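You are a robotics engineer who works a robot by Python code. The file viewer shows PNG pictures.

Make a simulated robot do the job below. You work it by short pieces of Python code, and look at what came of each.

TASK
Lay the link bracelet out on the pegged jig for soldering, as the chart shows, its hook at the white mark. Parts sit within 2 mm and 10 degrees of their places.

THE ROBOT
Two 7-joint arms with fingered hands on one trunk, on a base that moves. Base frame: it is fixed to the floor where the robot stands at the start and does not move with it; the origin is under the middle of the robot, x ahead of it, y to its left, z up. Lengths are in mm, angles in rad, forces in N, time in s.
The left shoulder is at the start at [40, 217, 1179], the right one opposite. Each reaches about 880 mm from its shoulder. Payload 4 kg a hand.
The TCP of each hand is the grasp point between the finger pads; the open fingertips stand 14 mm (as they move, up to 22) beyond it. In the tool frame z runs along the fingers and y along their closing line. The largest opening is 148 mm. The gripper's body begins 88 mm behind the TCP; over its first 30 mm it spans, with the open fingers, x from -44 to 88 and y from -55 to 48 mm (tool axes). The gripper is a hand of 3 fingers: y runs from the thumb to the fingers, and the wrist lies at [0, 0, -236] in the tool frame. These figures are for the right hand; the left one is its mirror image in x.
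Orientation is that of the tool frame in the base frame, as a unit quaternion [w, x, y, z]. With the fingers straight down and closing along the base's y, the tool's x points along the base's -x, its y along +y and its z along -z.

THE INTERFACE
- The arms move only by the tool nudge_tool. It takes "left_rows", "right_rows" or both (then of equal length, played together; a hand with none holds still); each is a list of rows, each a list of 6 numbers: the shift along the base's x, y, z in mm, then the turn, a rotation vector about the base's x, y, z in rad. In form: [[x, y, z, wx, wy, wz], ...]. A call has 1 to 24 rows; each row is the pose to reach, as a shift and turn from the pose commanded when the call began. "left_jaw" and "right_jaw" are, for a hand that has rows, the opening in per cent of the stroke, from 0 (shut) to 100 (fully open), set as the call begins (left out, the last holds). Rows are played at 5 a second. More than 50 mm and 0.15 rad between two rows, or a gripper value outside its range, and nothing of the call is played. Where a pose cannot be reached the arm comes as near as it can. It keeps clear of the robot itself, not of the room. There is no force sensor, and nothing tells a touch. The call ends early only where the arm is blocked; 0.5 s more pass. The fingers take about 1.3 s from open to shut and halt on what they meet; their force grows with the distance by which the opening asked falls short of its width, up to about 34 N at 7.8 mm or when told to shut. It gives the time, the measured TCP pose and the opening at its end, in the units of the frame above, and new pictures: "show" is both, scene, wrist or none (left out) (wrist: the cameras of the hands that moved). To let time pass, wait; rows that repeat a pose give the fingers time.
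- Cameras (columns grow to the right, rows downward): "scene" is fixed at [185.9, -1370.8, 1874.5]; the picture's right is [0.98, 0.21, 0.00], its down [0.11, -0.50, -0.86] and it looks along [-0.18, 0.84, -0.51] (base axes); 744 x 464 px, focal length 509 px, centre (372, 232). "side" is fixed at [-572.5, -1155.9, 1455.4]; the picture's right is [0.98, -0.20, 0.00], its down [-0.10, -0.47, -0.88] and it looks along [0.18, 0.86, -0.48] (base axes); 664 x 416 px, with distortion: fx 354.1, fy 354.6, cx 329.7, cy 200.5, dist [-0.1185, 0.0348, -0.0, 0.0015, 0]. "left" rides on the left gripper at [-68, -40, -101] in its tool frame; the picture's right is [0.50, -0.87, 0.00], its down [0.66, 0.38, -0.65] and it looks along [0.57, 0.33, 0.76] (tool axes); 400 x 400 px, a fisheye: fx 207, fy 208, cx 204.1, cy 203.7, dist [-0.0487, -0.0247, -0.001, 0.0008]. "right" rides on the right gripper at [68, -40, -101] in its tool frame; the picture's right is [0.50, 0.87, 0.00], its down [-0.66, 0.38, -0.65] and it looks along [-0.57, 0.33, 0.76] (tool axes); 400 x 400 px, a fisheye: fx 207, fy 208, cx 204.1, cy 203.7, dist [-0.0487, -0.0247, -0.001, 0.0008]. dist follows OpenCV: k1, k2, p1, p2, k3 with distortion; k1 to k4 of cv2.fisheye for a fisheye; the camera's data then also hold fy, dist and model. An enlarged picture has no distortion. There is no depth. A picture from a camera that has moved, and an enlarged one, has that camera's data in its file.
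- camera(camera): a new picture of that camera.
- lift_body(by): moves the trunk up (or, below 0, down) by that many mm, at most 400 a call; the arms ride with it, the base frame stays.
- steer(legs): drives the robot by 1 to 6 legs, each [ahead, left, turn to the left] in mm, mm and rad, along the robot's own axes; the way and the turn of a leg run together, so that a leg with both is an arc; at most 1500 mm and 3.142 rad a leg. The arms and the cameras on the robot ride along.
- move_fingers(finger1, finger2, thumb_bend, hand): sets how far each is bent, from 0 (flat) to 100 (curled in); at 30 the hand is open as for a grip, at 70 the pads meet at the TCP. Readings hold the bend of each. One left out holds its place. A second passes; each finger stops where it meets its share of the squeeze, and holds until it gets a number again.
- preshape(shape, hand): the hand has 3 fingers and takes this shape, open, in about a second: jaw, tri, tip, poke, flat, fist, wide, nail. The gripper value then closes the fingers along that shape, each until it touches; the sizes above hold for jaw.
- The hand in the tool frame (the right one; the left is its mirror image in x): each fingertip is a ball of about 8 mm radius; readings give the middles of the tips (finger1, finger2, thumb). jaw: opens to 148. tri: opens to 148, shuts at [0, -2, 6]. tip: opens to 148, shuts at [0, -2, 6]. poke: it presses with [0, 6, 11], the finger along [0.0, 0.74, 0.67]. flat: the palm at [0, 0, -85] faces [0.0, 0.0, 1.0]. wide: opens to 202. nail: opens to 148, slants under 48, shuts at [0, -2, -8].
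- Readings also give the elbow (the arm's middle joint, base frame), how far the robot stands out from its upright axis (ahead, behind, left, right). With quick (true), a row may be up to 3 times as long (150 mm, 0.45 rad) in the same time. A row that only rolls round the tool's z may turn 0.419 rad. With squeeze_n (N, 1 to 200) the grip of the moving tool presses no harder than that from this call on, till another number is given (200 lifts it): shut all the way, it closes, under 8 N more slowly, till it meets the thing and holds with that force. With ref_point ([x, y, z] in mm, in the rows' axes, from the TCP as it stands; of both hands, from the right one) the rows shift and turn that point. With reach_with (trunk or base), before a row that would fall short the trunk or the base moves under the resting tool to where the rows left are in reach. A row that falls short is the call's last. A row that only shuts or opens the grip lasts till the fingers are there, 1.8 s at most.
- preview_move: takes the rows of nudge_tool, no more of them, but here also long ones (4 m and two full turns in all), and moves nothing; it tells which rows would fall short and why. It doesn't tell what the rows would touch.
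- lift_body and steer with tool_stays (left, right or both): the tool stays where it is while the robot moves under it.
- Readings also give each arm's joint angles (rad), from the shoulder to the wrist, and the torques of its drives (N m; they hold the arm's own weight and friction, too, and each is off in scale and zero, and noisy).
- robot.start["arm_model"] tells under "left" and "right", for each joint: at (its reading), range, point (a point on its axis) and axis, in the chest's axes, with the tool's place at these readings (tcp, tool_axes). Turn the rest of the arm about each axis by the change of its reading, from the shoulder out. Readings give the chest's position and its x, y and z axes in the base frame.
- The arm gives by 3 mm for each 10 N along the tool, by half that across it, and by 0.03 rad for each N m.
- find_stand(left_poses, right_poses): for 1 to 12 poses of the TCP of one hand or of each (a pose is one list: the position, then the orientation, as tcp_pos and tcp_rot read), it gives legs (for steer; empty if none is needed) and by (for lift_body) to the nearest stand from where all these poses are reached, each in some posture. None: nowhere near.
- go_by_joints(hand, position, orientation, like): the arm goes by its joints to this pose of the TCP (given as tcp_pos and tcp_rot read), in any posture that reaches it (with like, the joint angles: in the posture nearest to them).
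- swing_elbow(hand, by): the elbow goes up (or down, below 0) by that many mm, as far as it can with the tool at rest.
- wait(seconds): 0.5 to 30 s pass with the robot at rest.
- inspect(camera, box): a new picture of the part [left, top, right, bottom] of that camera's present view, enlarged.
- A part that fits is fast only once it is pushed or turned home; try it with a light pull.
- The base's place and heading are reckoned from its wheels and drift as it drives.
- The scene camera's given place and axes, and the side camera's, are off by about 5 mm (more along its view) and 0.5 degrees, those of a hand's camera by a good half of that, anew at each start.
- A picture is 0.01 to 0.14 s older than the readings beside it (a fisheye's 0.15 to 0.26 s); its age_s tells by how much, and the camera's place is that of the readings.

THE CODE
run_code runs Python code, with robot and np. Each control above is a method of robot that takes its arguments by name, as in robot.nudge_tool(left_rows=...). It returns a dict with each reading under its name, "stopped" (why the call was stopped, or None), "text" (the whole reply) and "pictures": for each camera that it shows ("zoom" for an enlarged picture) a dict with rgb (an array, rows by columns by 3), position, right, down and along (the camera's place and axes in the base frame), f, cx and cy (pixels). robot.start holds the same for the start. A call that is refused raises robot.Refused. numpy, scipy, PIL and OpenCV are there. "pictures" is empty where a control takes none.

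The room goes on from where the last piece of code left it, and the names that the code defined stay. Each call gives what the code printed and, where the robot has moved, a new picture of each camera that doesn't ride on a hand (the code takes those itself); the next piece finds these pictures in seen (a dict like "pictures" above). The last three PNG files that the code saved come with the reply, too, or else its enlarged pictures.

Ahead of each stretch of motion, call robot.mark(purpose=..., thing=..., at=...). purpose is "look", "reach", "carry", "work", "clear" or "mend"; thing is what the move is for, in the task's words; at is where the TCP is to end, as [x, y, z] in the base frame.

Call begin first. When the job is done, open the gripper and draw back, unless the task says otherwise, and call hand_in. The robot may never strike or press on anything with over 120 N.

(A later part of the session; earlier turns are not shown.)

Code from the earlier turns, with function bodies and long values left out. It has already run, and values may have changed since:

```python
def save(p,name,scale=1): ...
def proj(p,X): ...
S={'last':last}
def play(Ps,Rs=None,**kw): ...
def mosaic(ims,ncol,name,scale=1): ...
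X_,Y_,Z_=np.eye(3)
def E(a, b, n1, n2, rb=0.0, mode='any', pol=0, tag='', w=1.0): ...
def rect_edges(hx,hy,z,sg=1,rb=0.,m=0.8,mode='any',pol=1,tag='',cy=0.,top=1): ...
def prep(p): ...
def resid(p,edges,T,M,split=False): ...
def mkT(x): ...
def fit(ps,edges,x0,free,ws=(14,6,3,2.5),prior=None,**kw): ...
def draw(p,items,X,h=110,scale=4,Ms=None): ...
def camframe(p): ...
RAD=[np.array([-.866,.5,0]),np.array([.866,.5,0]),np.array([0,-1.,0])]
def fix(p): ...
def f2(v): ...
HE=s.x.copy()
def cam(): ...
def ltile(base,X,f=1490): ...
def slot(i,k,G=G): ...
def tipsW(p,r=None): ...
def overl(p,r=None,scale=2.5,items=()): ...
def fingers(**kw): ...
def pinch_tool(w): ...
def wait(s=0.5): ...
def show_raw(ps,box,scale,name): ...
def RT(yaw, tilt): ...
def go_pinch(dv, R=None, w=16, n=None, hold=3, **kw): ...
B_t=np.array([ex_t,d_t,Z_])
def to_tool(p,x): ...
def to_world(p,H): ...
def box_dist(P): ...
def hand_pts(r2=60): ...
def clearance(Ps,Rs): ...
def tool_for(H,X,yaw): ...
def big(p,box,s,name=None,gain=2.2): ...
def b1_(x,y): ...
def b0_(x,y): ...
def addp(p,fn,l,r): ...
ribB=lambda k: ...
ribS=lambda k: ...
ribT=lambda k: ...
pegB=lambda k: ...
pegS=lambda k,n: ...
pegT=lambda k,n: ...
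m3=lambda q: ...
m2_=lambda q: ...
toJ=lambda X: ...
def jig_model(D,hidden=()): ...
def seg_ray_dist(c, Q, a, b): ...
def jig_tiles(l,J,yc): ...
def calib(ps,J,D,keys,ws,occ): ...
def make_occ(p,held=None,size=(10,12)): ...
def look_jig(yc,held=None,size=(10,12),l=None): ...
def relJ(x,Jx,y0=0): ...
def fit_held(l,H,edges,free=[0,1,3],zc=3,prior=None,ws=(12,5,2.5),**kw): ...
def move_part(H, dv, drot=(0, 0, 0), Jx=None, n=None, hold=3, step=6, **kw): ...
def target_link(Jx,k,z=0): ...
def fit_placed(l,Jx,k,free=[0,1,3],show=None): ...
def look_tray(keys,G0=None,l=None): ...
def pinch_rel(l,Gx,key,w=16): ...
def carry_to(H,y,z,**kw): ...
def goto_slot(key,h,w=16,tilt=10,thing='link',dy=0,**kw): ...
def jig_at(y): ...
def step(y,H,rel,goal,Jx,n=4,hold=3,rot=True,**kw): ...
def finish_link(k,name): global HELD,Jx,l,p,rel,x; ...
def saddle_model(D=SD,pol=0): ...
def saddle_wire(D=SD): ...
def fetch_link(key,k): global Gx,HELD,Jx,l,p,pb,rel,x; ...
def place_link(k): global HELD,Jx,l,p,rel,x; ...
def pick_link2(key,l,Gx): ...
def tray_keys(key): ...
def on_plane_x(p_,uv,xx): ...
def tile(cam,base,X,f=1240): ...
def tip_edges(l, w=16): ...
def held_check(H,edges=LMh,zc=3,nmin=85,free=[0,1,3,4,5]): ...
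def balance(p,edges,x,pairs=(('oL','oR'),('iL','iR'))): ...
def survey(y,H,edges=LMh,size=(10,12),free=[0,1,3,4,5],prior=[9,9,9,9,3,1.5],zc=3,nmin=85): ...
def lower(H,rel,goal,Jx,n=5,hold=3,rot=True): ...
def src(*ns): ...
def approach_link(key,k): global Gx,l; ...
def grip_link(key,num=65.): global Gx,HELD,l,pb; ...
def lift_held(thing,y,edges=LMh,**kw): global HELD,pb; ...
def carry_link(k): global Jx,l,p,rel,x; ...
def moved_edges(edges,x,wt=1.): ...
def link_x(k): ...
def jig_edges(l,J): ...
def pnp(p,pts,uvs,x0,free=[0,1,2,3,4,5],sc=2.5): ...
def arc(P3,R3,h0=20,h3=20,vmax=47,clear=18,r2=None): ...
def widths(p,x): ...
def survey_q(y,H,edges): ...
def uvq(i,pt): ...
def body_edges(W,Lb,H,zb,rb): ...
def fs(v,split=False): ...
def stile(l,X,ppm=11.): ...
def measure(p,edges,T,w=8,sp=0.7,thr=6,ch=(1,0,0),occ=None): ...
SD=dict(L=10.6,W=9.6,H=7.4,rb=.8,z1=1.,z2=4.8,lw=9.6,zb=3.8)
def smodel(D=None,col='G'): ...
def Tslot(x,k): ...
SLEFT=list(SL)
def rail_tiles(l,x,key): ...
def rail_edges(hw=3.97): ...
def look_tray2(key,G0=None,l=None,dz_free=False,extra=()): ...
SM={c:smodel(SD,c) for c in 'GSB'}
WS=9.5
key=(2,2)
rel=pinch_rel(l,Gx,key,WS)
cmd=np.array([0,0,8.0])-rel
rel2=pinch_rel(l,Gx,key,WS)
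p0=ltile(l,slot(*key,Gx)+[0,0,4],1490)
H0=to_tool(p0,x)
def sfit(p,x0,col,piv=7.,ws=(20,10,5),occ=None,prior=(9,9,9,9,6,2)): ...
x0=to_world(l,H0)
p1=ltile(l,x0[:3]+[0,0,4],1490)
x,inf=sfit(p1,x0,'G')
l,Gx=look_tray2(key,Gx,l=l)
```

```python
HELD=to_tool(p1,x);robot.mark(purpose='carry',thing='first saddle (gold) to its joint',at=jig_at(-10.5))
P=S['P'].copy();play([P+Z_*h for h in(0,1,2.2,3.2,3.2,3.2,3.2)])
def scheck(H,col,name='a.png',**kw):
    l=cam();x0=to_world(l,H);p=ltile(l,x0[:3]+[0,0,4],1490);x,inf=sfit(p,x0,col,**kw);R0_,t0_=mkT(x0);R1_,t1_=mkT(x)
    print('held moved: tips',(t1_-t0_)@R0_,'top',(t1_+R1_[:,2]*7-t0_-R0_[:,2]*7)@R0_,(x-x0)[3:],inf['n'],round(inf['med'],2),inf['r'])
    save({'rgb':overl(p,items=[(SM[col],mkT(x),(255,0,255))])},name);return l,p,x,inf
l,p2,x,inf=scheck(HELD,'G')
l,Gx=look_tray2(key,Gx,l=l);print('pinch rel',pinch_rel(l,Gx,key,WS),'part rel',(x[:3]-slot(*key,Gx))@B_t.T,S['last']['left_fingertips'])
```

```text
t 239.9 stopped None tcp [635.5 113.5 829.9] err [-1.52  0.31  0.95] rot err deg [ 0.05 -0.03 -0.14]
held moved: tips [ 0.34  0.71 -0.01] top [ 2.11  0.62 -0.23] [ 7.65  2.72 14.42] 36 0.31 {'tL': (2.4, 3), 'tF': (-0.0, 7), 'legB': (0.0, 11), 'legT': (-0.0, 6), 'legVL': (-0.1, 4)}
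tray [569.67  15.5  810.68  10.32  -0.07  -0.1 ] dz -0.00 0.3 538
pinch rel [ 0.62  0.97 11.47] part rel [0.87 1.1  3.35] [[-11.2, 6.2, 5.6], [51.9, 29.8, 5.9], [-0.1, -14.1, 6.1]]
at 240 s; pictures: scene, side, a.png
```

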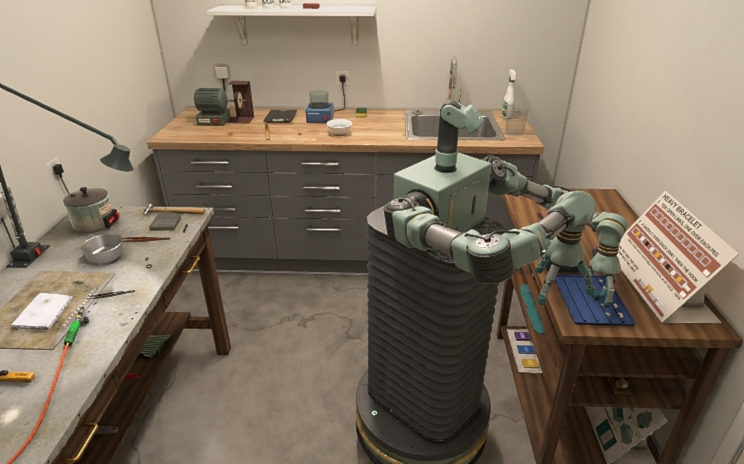

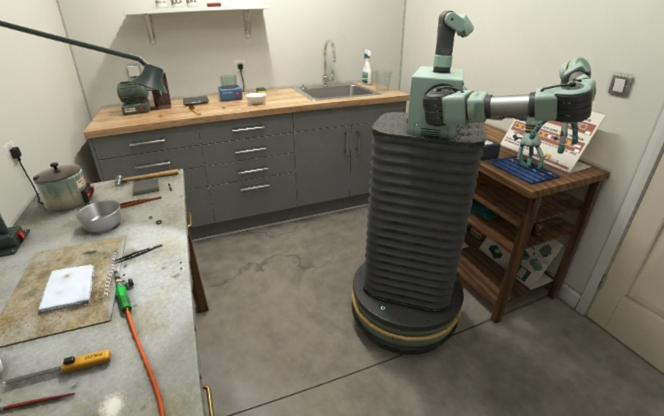

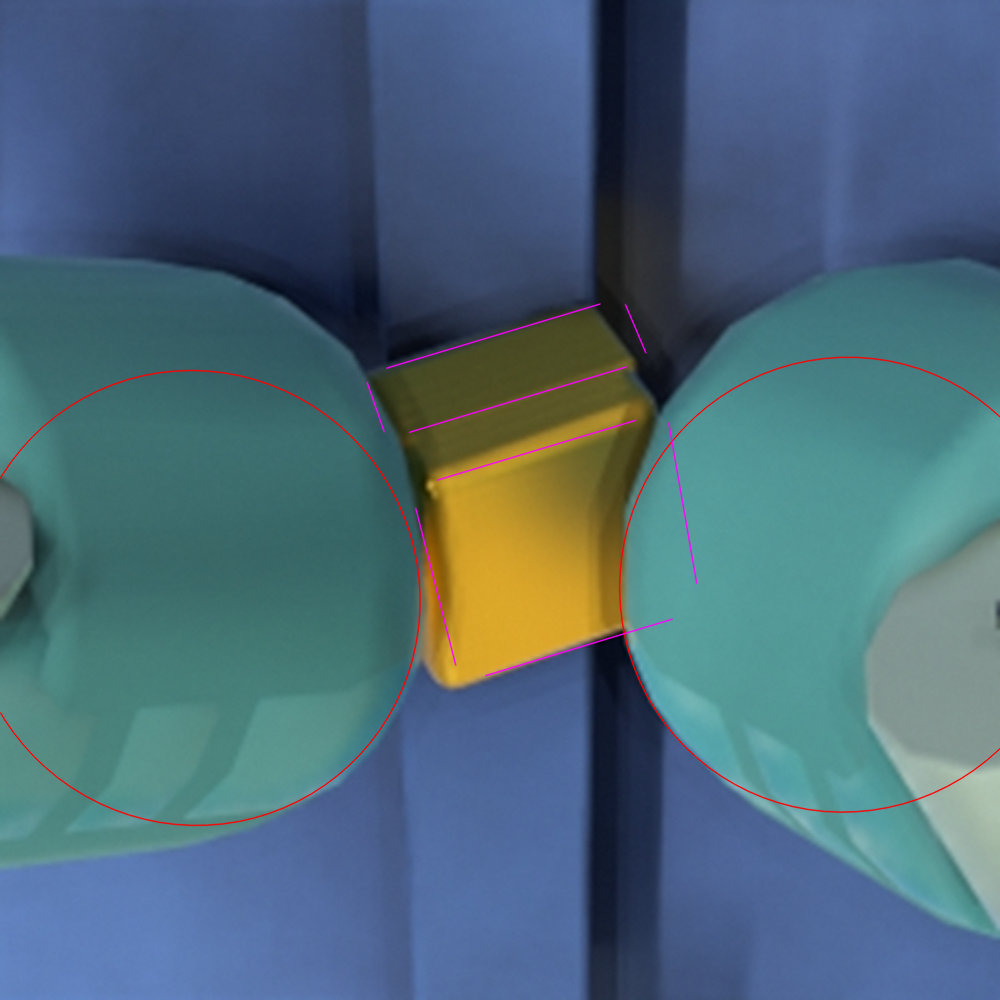

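```python
hw,hl=SD['lw']/2,SD['L']/2
pts=[[-hw,hl,SD['z1']],[hw,hl,SD['z1']],[-hw,hl,SD['z2']],[hw,hl,SD['z2']],[-hw+.55,hl-.55,SD['H']-.15],[-hw+.3,-hl+.3,SD['H']-.4]]
uvs=[(371,377),(596,307),(405,438),(634,367),(431,485),(444,686)]
x0=to_world(l,HELD)
for z in(0,-1,-2):
    xx=x0.copy();xx[2]+=z;xx,e=pnp(p2,pts,uvs,xx,[0,1,3,4,5]);R_,t_=mkT(xx)
    C=np.array([[sx*4.2,sy*4.8,0] for sx in(-1,1) for sy in(-1,1)])@R_.T+t_
    print(z,(xx[:3]-slot(*key,Gx))@B_t.T,xx[3:]-Gx[3:6],round(e,1),'tips z',((C-slot(*key,Gx))@B_t.T)[:,2])
r0=fix(robot.camera(camera='right')['pictures']['right']) if False else robot.camera(camera='right')['pictures']['right']
q=tile('right',r0,slot(*key,Gx)+[0,0,5],1490);save(q,'a.png',2.5)
print((tipsW(l)-slot(*key,Gx))@B_t.T)
for c in('scene','side'):
    b=seen[c];uv=proj(b,slot(*key,Gx))[0];hw_=b['rgb'].shape[1]/12;hh=b['rgb'].shape[0]/12
    z_=robot.inspect(camera=c,box=[int(uv[0]-hw_),int(uv[1]-hh),int(uv[0]+hw_),int(uv[1]+hh)])['pictures']['zoom'];save(z_,c+'_z.png',1.5)
```

```text
0 [-0.46  0.28  3.35] [ 0.55 -1.76 24.5 ] 5.6 tips z [5.24 4.93 1.77 1.47]
-1 [-0.43 -0.55  2.35] [ 0.85 -1.67 24.12] 5.1 tips z [4.21 3.92 0.79 0.5 ]
-2 [-0.4  -1.38  1.35] [ 1.13 -1.59 23.76] 4.6 tips z [ 3.18  2.9  -0.19 -0.47]
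[[-10.4    0.7   12.09]
 [  0.97 -65.62  23.4 ]
 [ 12.71   0.85  11.65]]
at 240 s; pictures: a.png, scene_z.png, side_z.png
```

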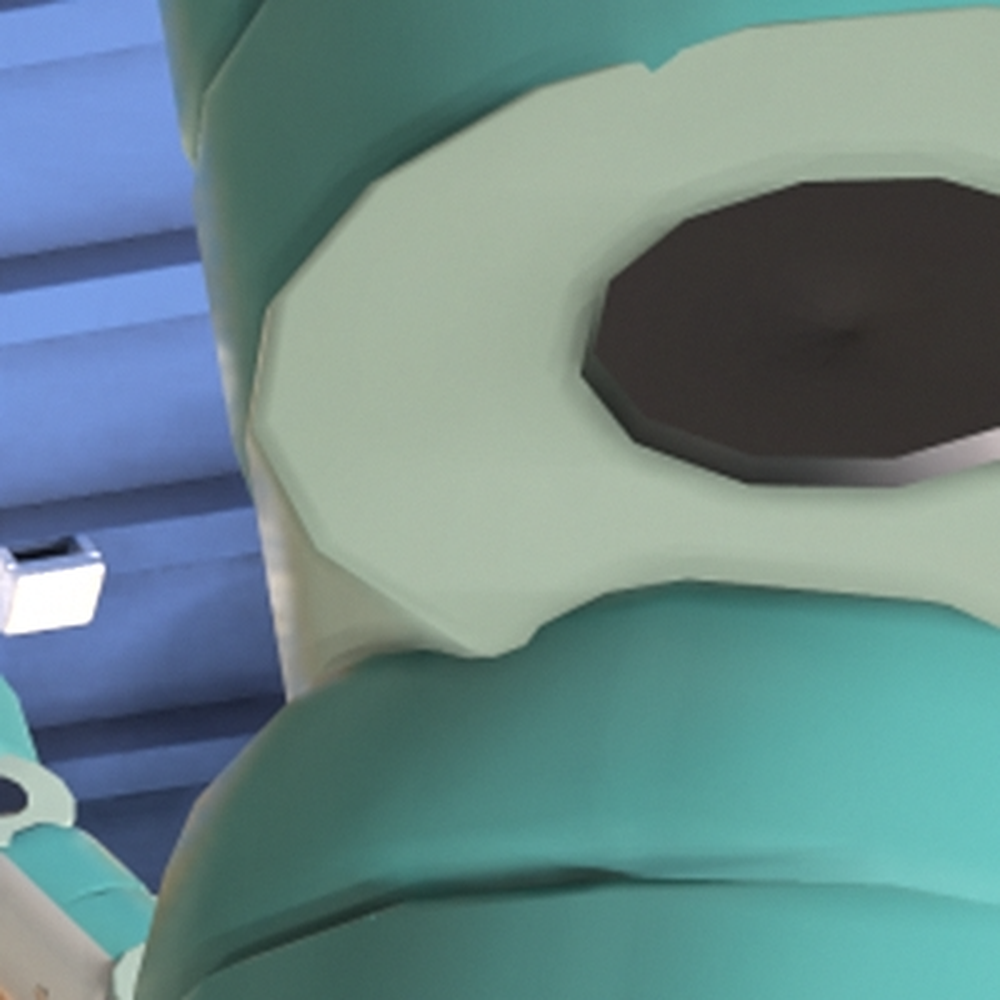

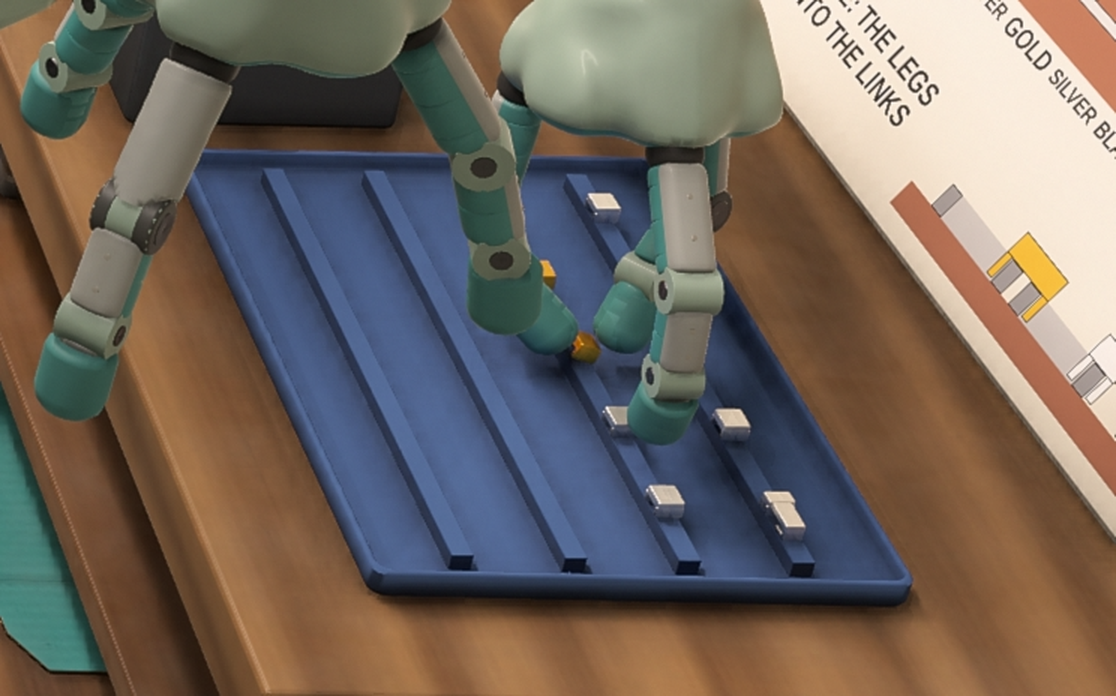

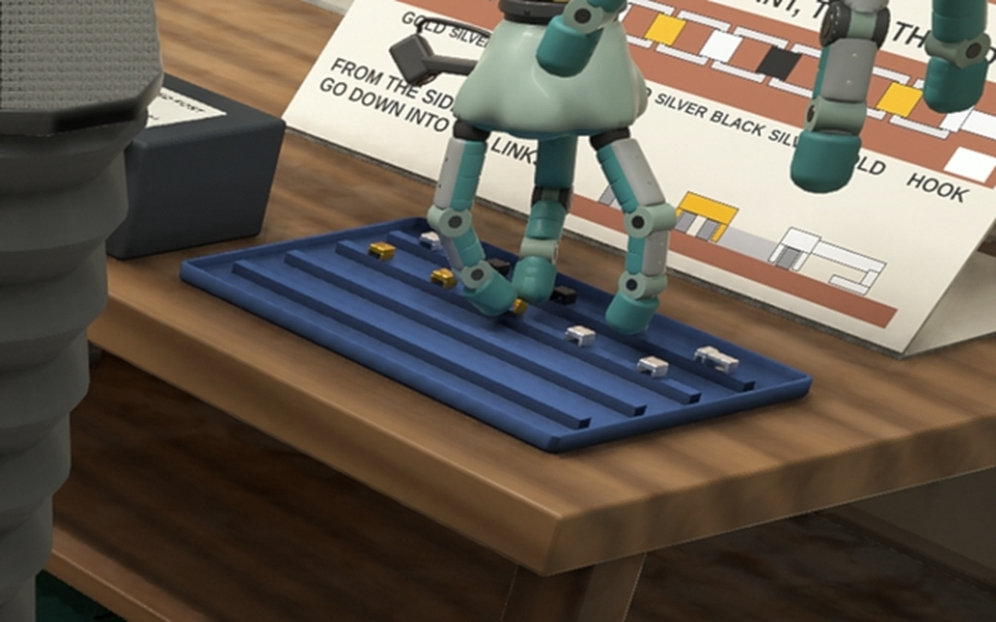

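```python
b=seen['scene'];uv=proj(b,slot(*key,Gx))[0]
zs=robot.inspect(camera='scene',box=[int(uv[0]-31),int(uv[1]-19),int(uv[0]+31),int(uv[1]+19)])['pictures']['zoom'];print(zs['f'],zs['rgb'].shape)
save(zs,'a.png',1.8)
print(HE[17:26],RAD)
```

```text
6111.8 (464, 744, 3)
[-0.36 -0.14  0.03  0.52 -0.03  0.06 -0.11  0.02 -0.07] [array([-0.87,  0.5 ,  0.  ]), array([0.87, 0.5 , 0.  ]), array([ 0., -1.,  0.])]
at 240 s; pictures: a.png
```

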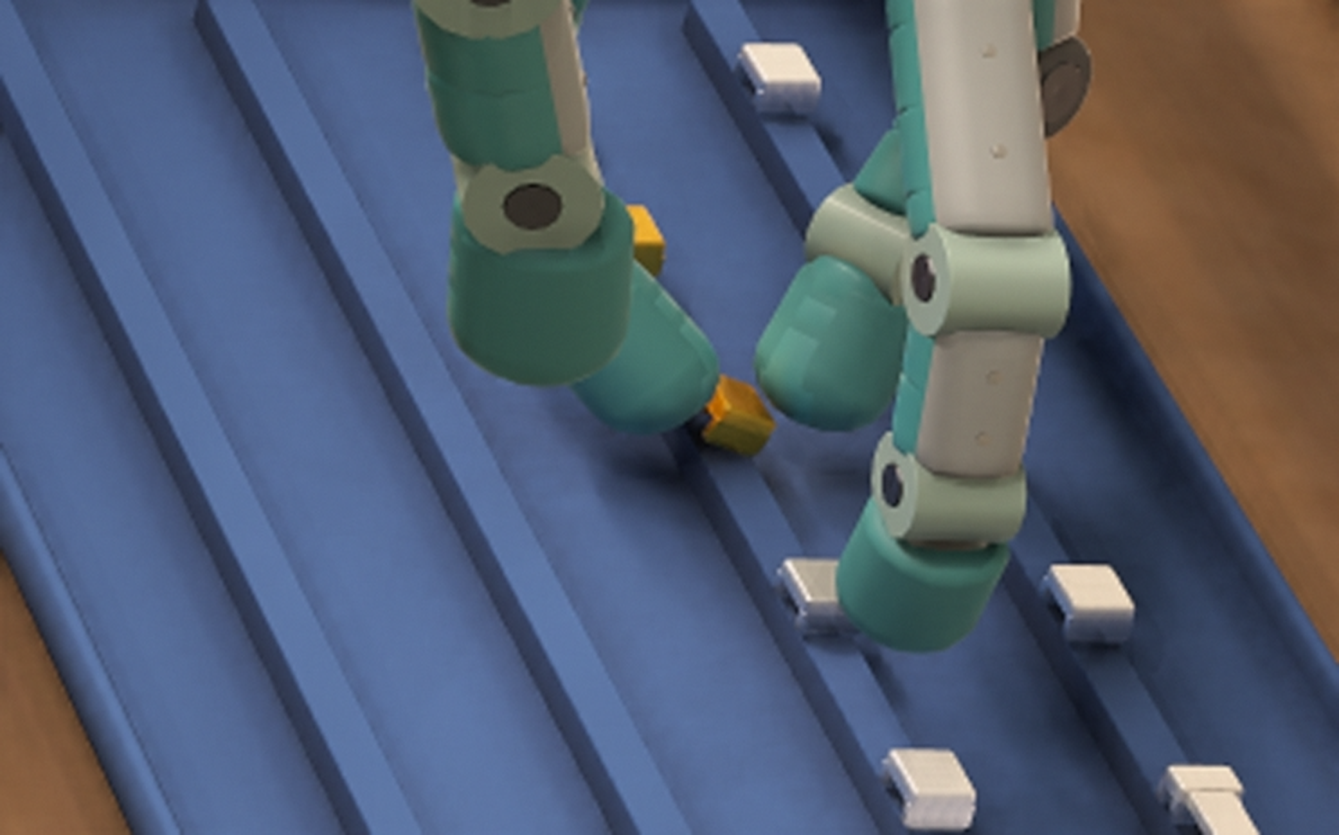

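```python
robot.mark(purpose='mend',thing='first saddle (gold): let it settle and grip it lower',at=[float(v) for v in l['tcp']-[0,0,5]])
fingers(finger1=64.4,thumb_bend=64.4)
l,Gx=look_tray2(key,Gx);x0=np.r_[slot(*key,Gx),Gx[3:6]];p0=ltile(l,x0[:3]+[0,0,4],1490)
x,inf=sfit(p0,x0,'G');print((x-x0)[:3]@B_t.T,(x-x0)[3:],inf['n'],inf['med'],inf['r']);print('pinch rel',pinch_rel(l,Gx,key,WS),tip_edges(l,WS))
save({'rgb':overl(p0,items=[(SM['G'],mkT(x),(255,0,255))])},'a.png')
```

```text
t 241.3 None bend [65.0, 42.0, 65.0] tips [[-13.2, 8.6, 6.0], [-0.1, -16.7, 6.2]] dist 28.49
tray [569.6   15.48 810.46  10.3   -0.01  -0.13] dz -0.00 0.3 552
[-0.36 -1.    0.  ] [ 3.7   0.25 -1.47] 47 0.19668302520082936 {'tL': (-0.5, 4), 'tF': (0.1, 10), 'legB': (0.3, 11), 'legT': (0.1, 11), 'legVL': (0.3, 6)}
pinch rel [ 0.67  1.02 11.42] [[-5.67  0.32]
 [ 6.24  0.04]]
at 241 s; pictures: scene, side, a.png
```

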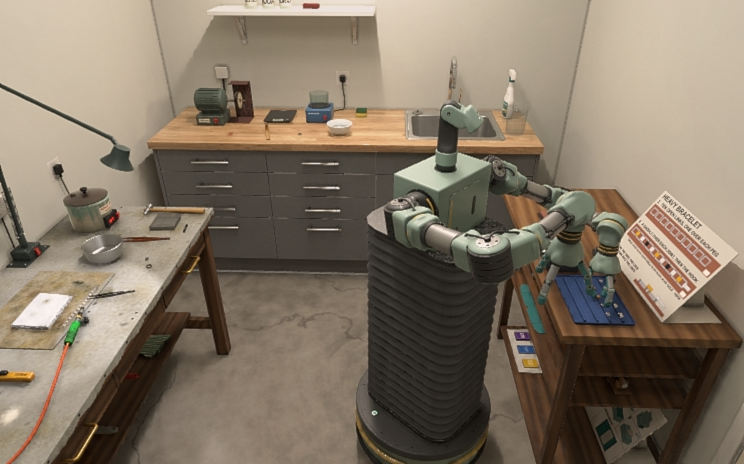

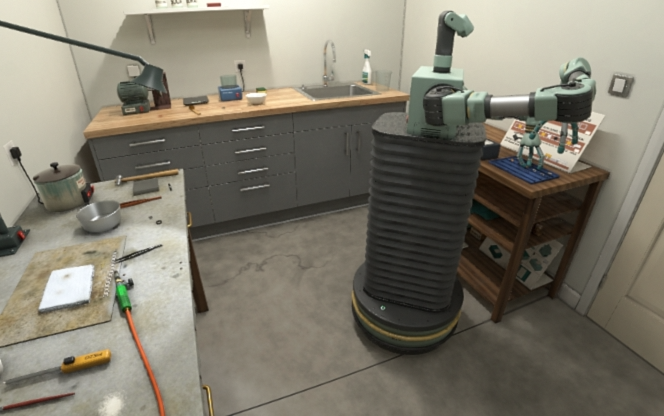

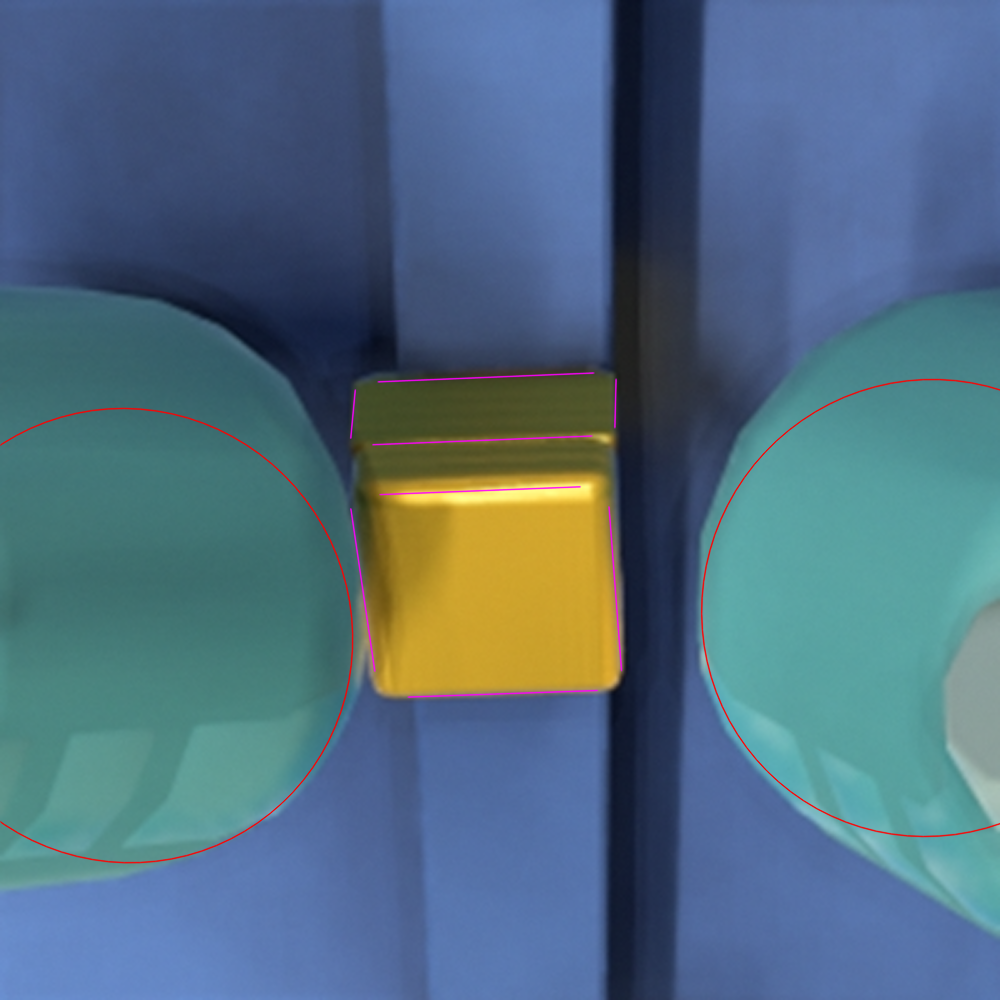

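```python
l,Gx=look_tray2(key,Gx);print(tip_edges(l,WS));x0=np.r_[slot(*key,Gx),Gx[3:6]];p0=ltile(l,x0[:3]+[0,0,4],1490)
x,inf=sfit(p0,x0,'G',prior=(9,9,9,9,.1,.1));off=(x-x0)[:3]@B_t.T;print(off,(x-x0)[3:],inf['n'],inf['med'])
rel=pinch_rel(l,Gx,key,WS)-off;cmd=(np.array([0,0,6.1])-rel)*[.75,.85,1];print(rel,cmd)
go_pinch(cmd@B_t,w=WS,n=3,hold=3)
l,Gx=look_tray2(key,Gx);x0=np.r_[slot(*key,Gx)+off@B_t,Gx[3:6]];p0=ltile(l,x0[:3]+[0,0,4],1490)
x,inf=sfit(p0,x0,'G',prior=(9,9,9,9,.1,.1));print((x-x0)[:3]@B_t.T,(x-x0)[3:],inf['n'],inf['med'])
rel2=(l['tcp']+l['Rt']@pinch_tool(WS)-x[:3])@B_t.T;print('pinch rel',rel2,tip_edges(l,WS))
save({'rgb':overl(p0,items=[(SM['G'],mkT(x),(255,0,255))])},'a.png')
```

```text
tray [569.62  15.47 810.48  10.31  -0.02  -0.13] dz -0.00 0.31 552
[[-5.67  0.32]
 [ 6.24  0.01]]
[-0.57 -1.03  0.  ] [ 2.17  0.01 -0.  ] 46 0.14221067205924795
[ 1.22  2.05 11.42] [-0.92 -1.74 -5.32]
t 242.6 stopped None tcp [635.2 111.1 824.6] err [-1.22 -0.22  0.97] rot err deg [ 0.05 -0.03 -0.14]
tray [571.8   14.84 810.14  10.33  -0.04  -0.19] dz -0.00 0.29 559
[-0.02  0.03  0.  ] [1.83 0.   0.  ] 71 0.25630873075200444
pinch rel [ 0.19 -0.06  7.17] [[-8.35  1.2 ]
 [ 8.56  1.36]]
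at 243 s; pictures: scene, side, a.png
```

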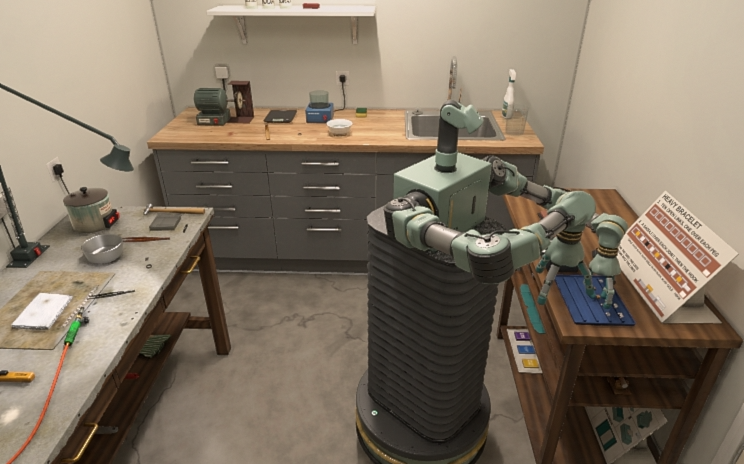

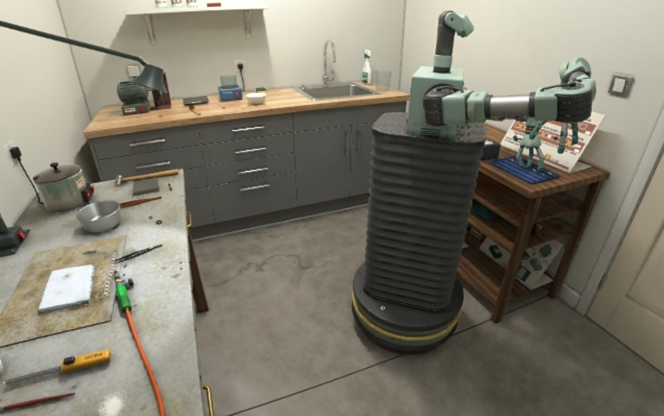

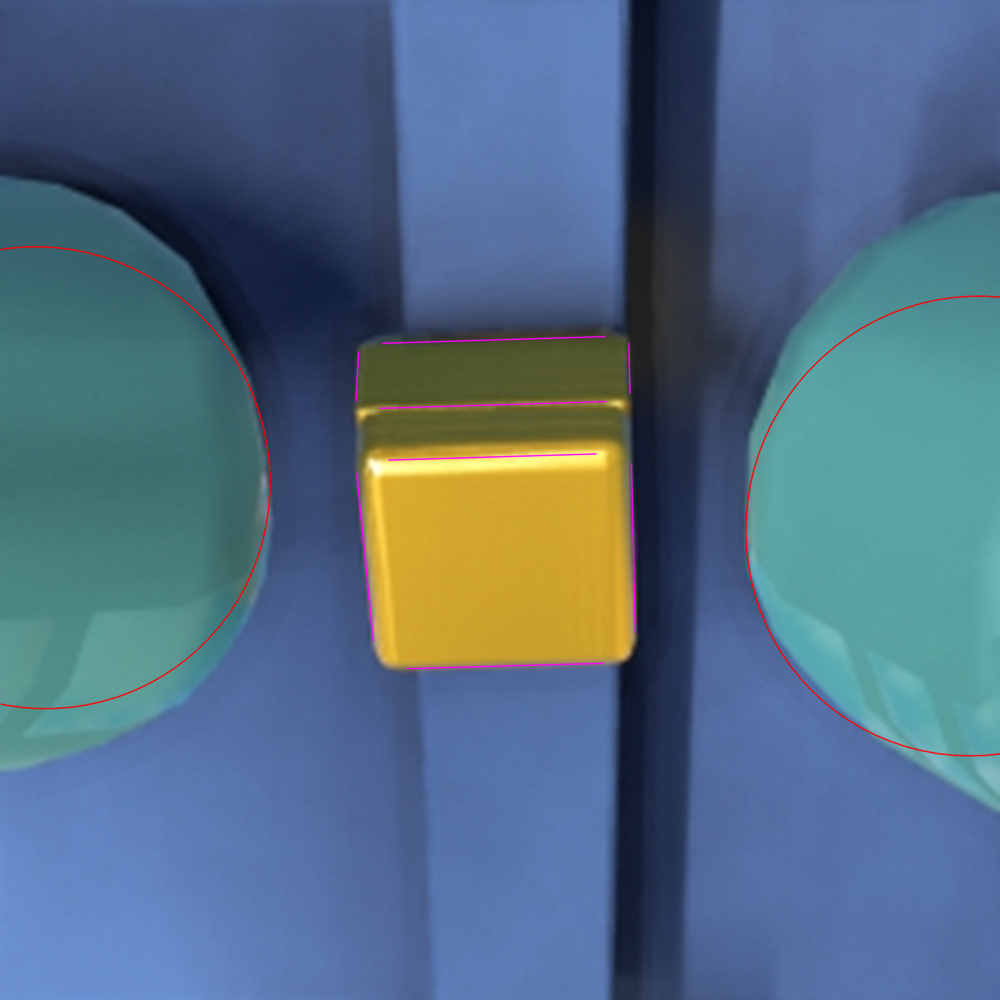

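```python
def see_part(key,col,off=np.zeros(3),w=None):
    global l,Gx,p0,x
    l,Gx=look_tray2(key,Gx);x0=np.r_[slot(*key,Gx)+off@B_t,Gx[3:6]];p0=ltile(l,x0[:3]+[0,0,4],1490)
    x,inf=sfit(p0,x0,col,prior=(9,9,9,9,.1,.1));rel=(l['tcp']+l['Rt']@pinch_tool(w or WS)-x[:3])@B_t.T
    print('part off',(x-x0)[:3]@B_t.T+off,(x-x0)[3],inf['n'],round(inf['med'],2),'pinch rel',rel);assert inf['n']>35 and inf['med']<.6
    return rel
go_pinch(np.array([0,0,-1.2]),w=WS,n=2,hold=3)
rel2=see_part(key,'G',off)
assert 5.0<rel2[2]<6.7 and np.abs(rel2[:2]).max()<1.2
H0=to_tool(p0,x)
fingers(finger1=67.2,thumb_bend=67.2);wait(1.0)
l,p1,x,inf=scheck(H0,'G');print(tip_edges(l,WS))
```

```text
t 243.7 stopped None tcp [633.2 110.4 824.1] err [-3.22 -0.92  1.67] rot err deg [ 0.05 -0.03 -0.14]
tray [570.87  13.94 810.35  10.36  -0.1   -0.22] dz -0.00 0.3 540
part off [-0.57 -1.07  0.  ] 1.7999822694170007 71 0.18 pinch rel [ 0.29 -0.04  5.34]
t 245.1 None bend [66.0, 42.0, 67.0] tips [[-13.9, 7.4, 6.2], [0.8, -13.9, 5.6]] dist 25.89
t 246.2 bend [67.0, 42.0, 67.0] tips [[-12.0, 7.0, 6.5], [0.8, -13.9, 5.6]] dist 24.52 [633.4, 110.4, 824.5]
held moved: tips [ 0.61 -0.51 -0.  ] top [ 0.61 -0.52 -0.  ] [ 2.7   0.07 -0.05] 43 0.13 {'tL': (-0.2, 3), 'tF': (-0.1, 10), 'legB': (-0.1, 11), 'legT': (-0.1, 11), 'legVL': (0.2, 3)}
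[[-4.34 -1.51]
 [ 4.42 -0.24]]
at 246 s; pictures: scene, side, a.png
```

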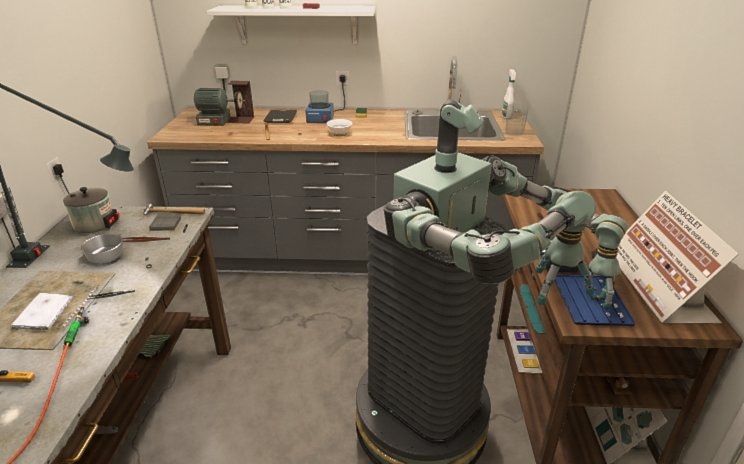

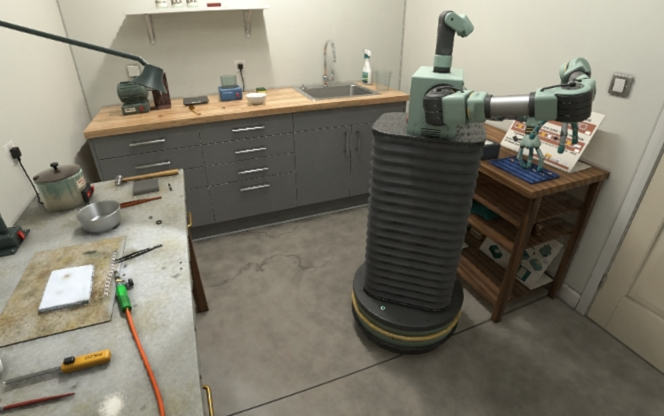

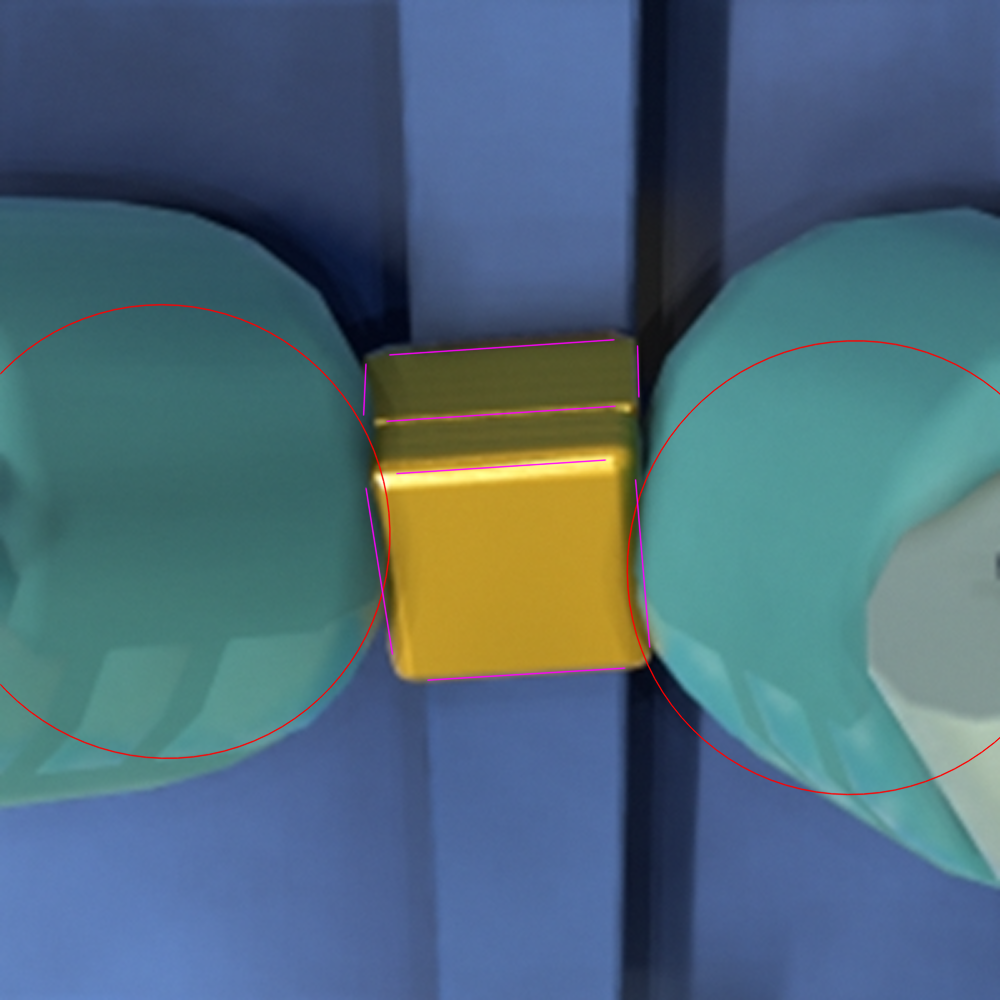

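```python
HELD=to_tool(p1,x);robot.mark(purpose='carry',thing='first saddle (gold) to its joint',at=jig_at(-10.5))
P=S['P'].copy();play([P+Z_*h for h in(1,2.4,3.6,3.6,3.6,3.6)])
l,p2,x,inf=scheck(HELD,'G');print(tip_edges(l,WS))
l,Gx=look_tray2(key,Gx,l=l);print('pinch rel',pinch_rel(l,Gx,key,WS),'part rel',(x[:3]-slot(*key,Gx))@B_t.T,S['last']['left_fingertips'])
b=seen['scene'];uv=proj(b,x[:3]+[0,0,4])[0]
zs=robot.inspect(camera='scene',box=[int(uv[0]-31),int(uv[1]-19),int(uv[0]+31),int(uv[1]+19)])['pictures']['zoom'];save(zs,'b.png',1.5)
```

```text
t 247.6 stopped None tcp [634.8 110.2 827.6] err [-1.62 -1.12  1.57] rot err deg [ 0.05 -0.03 -0.14]
held moved: tips [ 0.01 -0.38 -0.  ] top [ 0.01 -0.31 -0.  ] [-1.02 -0.6  -0.  ] 42 0.24 {'tL': (-0.7, 2), 'tF': (0.2, 10), 'legB': (0.5, 11), 'legT': (0.1, 11), 'legVL': (0.1, 3)}
[[-4.22 -2.04]
 [ 4.42 -0.97]]
tray [569.95  17.34 811.34  10.25  -0.05  -0.11] dz -0.00 0.29 523
pinch rel [-0.68 -1.68  8.31] part rel [-0.3  -2.51  2.96] [[-12.0, 7.0, 6.5], [51.9, 29.8, 5.9], [0.8, -13.9, 5.6]]
at 248 s; pictures: scene, side, a.png, b.png
```

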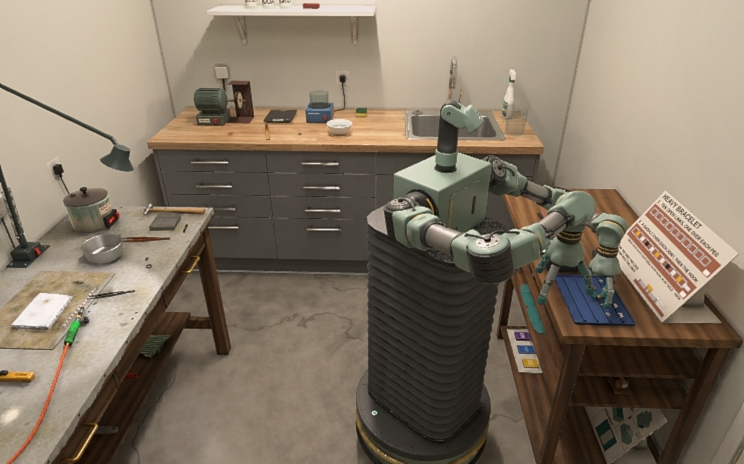

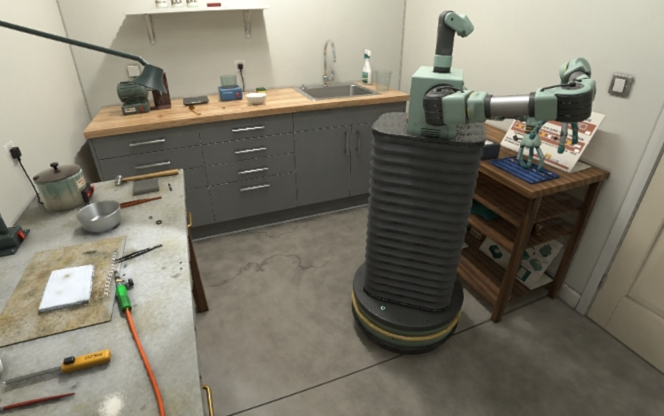

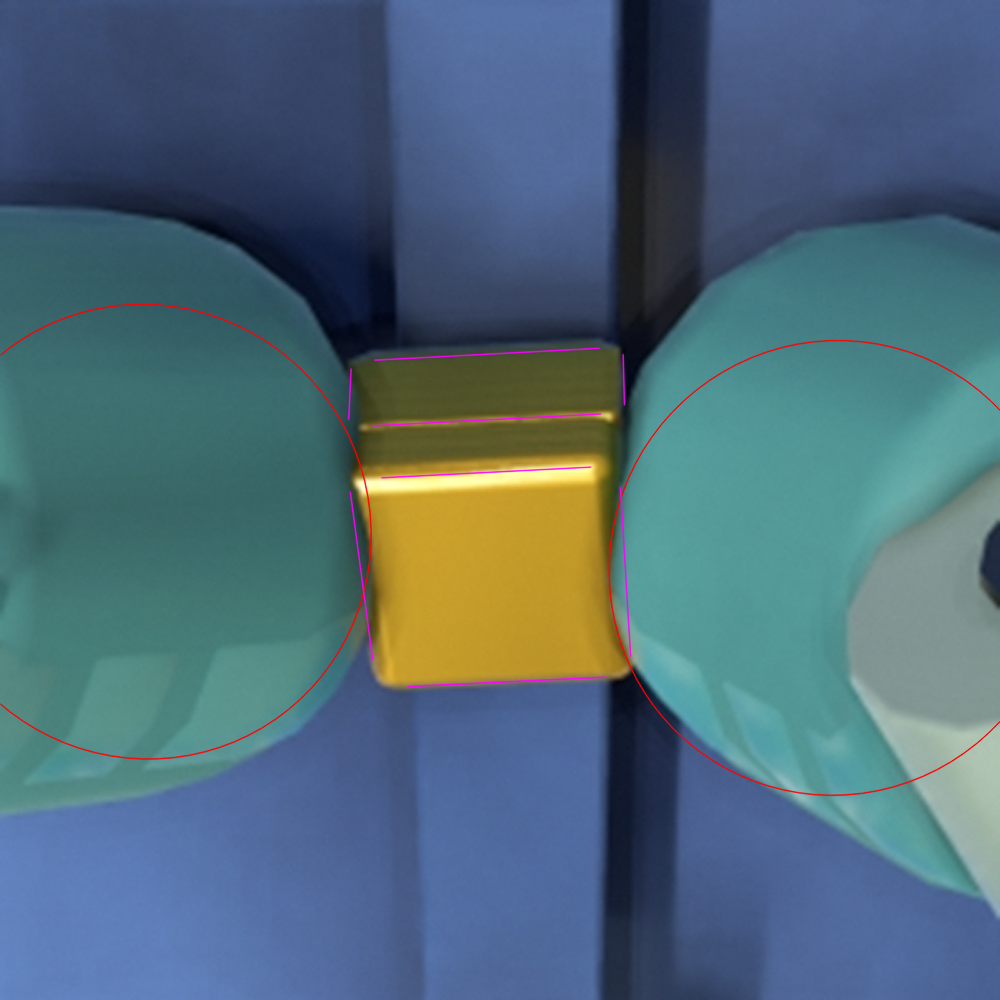

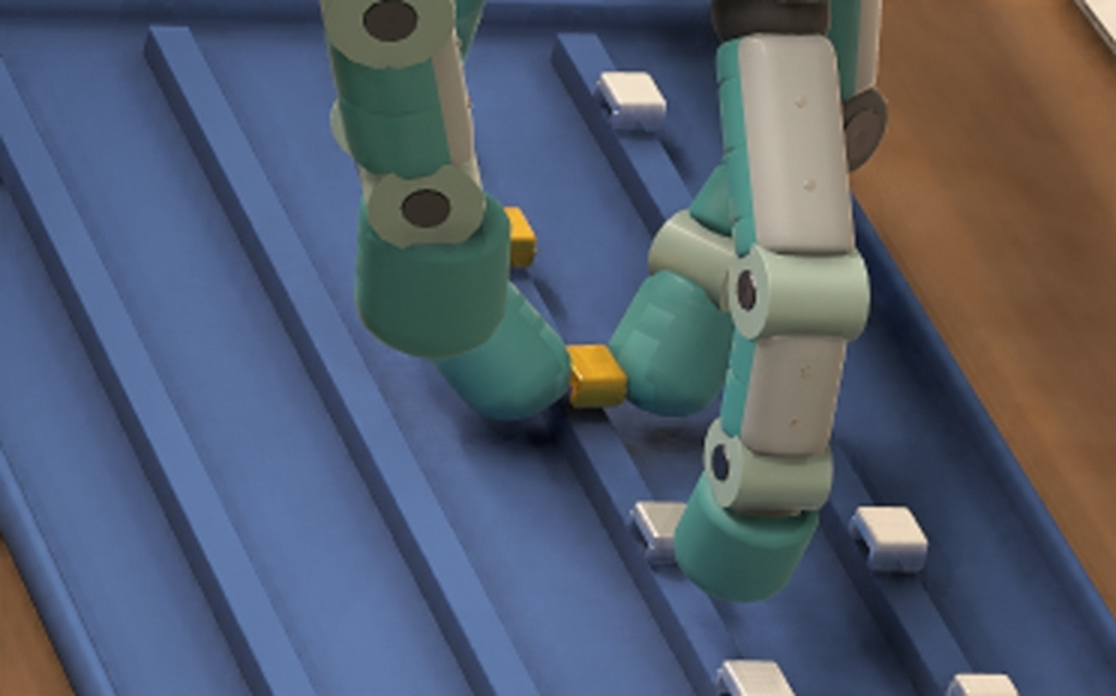

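```python
def scene_zoom(X):
    b=seen['scene'];uv=proj(b,X)[0];return robot.inspect(camera='scene',box=[int(uv[0]-46),int(uv[1]-29),int(uv[0]+46),int(uv[1]+29)])['pictures']['zoom']
zs=scene_zoom(slot(*key,Gx)+[8,-10,4]);print(zs['f'])
hx,hy=SD['W']/2,SD['L']/2
SE=[e for e in rect_edges(hx,hy,SD['H'],1,SD['rb'],m=1.5,mode='any',pol=0,tag='t') if e['tag'] in('tN','tF','tR')]
for e in SE: e['pol']=1;e['ch']=(.6,.4,0)
eb=E([-3.5,-hy,SD['z1']],[3.5,-hy,SD['z1']],-Y_,-Z_,0,'any',0,'legB');
def scene_offsets(zs,poses):
    out={}
    for k,xp in poses.items():
        T=mkT(xp);sh=S.get('ssh',np.zeros(3));x,inf=fit(zs,SE,np.r_[xp[:3]+sh,xp[3:]],[0,1],ws=(14,6,3));out[k]=(x,inf)
        r_={SE[i]['tag']:round(float(np.median(r)),2) for i,r in resid(zs,SE,mkT(x),inf['M'][0],True).items()}
        print(k,'px shift',proj(zs,x[:3])[0]-proj(zs,xp[:3])[0],inf['n'],r_)
    return out
poses={k:np.r_[slot(*k,Gx),Gx[3:6]] for k in[(2,0),(3,1),(3,4)]};poses['held']=x
ims=[draw(zs,[(SE,mkT(v),(255,0,0))],v[:3]+[0,0,4],40,5) for v in poses.values()];mosaic(ims,4,'a.png')
print((zs['position']-x[:3])@B_t.T)
```

```text
4074.6
[ -698.57 -1388.2   1060.12]
at 248 s; pictures: a.png
```

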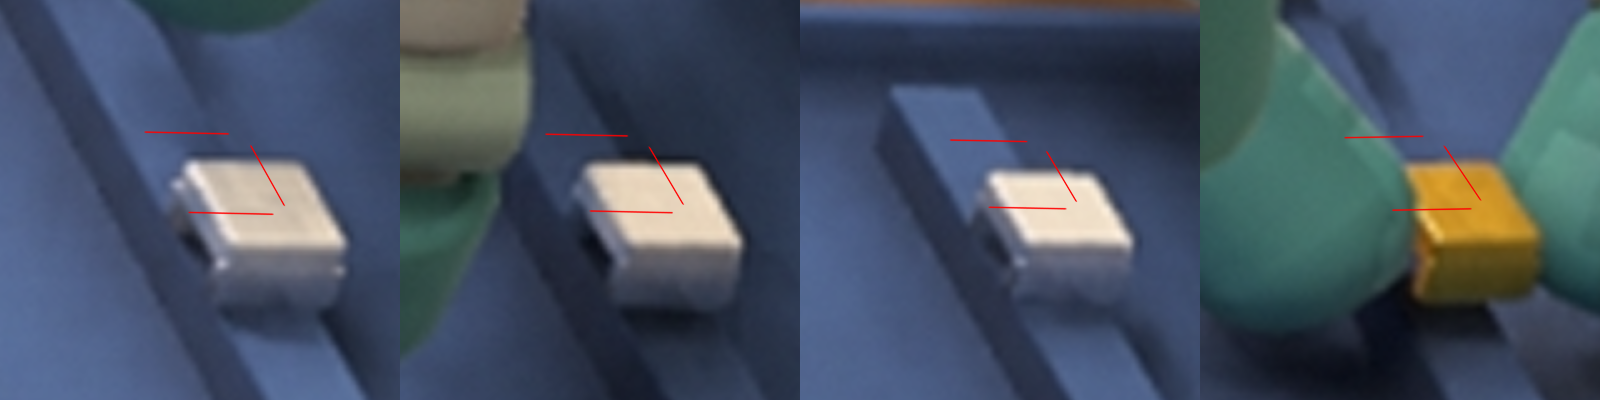

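```python
def scene_edge_offsets(zs,poses,du=(10,6.2)):
    z2=dict(zs);z2['cx']=zs['cx']+du[0];z2['cy']=zs['cy']+du[1];z2.pop('g',None);prep(z2);z2['teal'][:]=False;out={}
    for k,xp in poses.items():
        ed=[dict(e,sp=.4) for e in SE];M=measure(z2,ed,mkT(xp),3.5,thr=3);out[k]={ed[i]['tag']:round(float(np.median(r)),2) for i,r in resid(z2,ed,mkT(xp),M,True).items()};print(k,out[k])
    return z2,out
z2,o_=scene_edge_offsets(zs,poses)
mosaic([draw(z2,[(SE,mkT(v),(255,0,0))],v[:3]+[0,0,4],30,6.5) for v in poses.values()],4,'a.png')
for d in(B_t[1],Z_): print(proj(z2,x[:3]+d)-proj(z2,x[:3]))
```

```text
(2, 0) {'tF': 0.51, 'tR': 1.37, 'tN': 0.4}
(3, 1) {'tF': 0.43, 'tR': 0.99, 'tN': 0.3}
(3, 4) {'tF': 1.0, 'tR': 0.16, 'tN': -0.3}
held {'tF': 0.13, 'tR': 1.07, 'tN': 0.88}
[[-0.81 -1.48]]
[[ 0.54 -1.89]]
at 248 s; pictures: a.png
```

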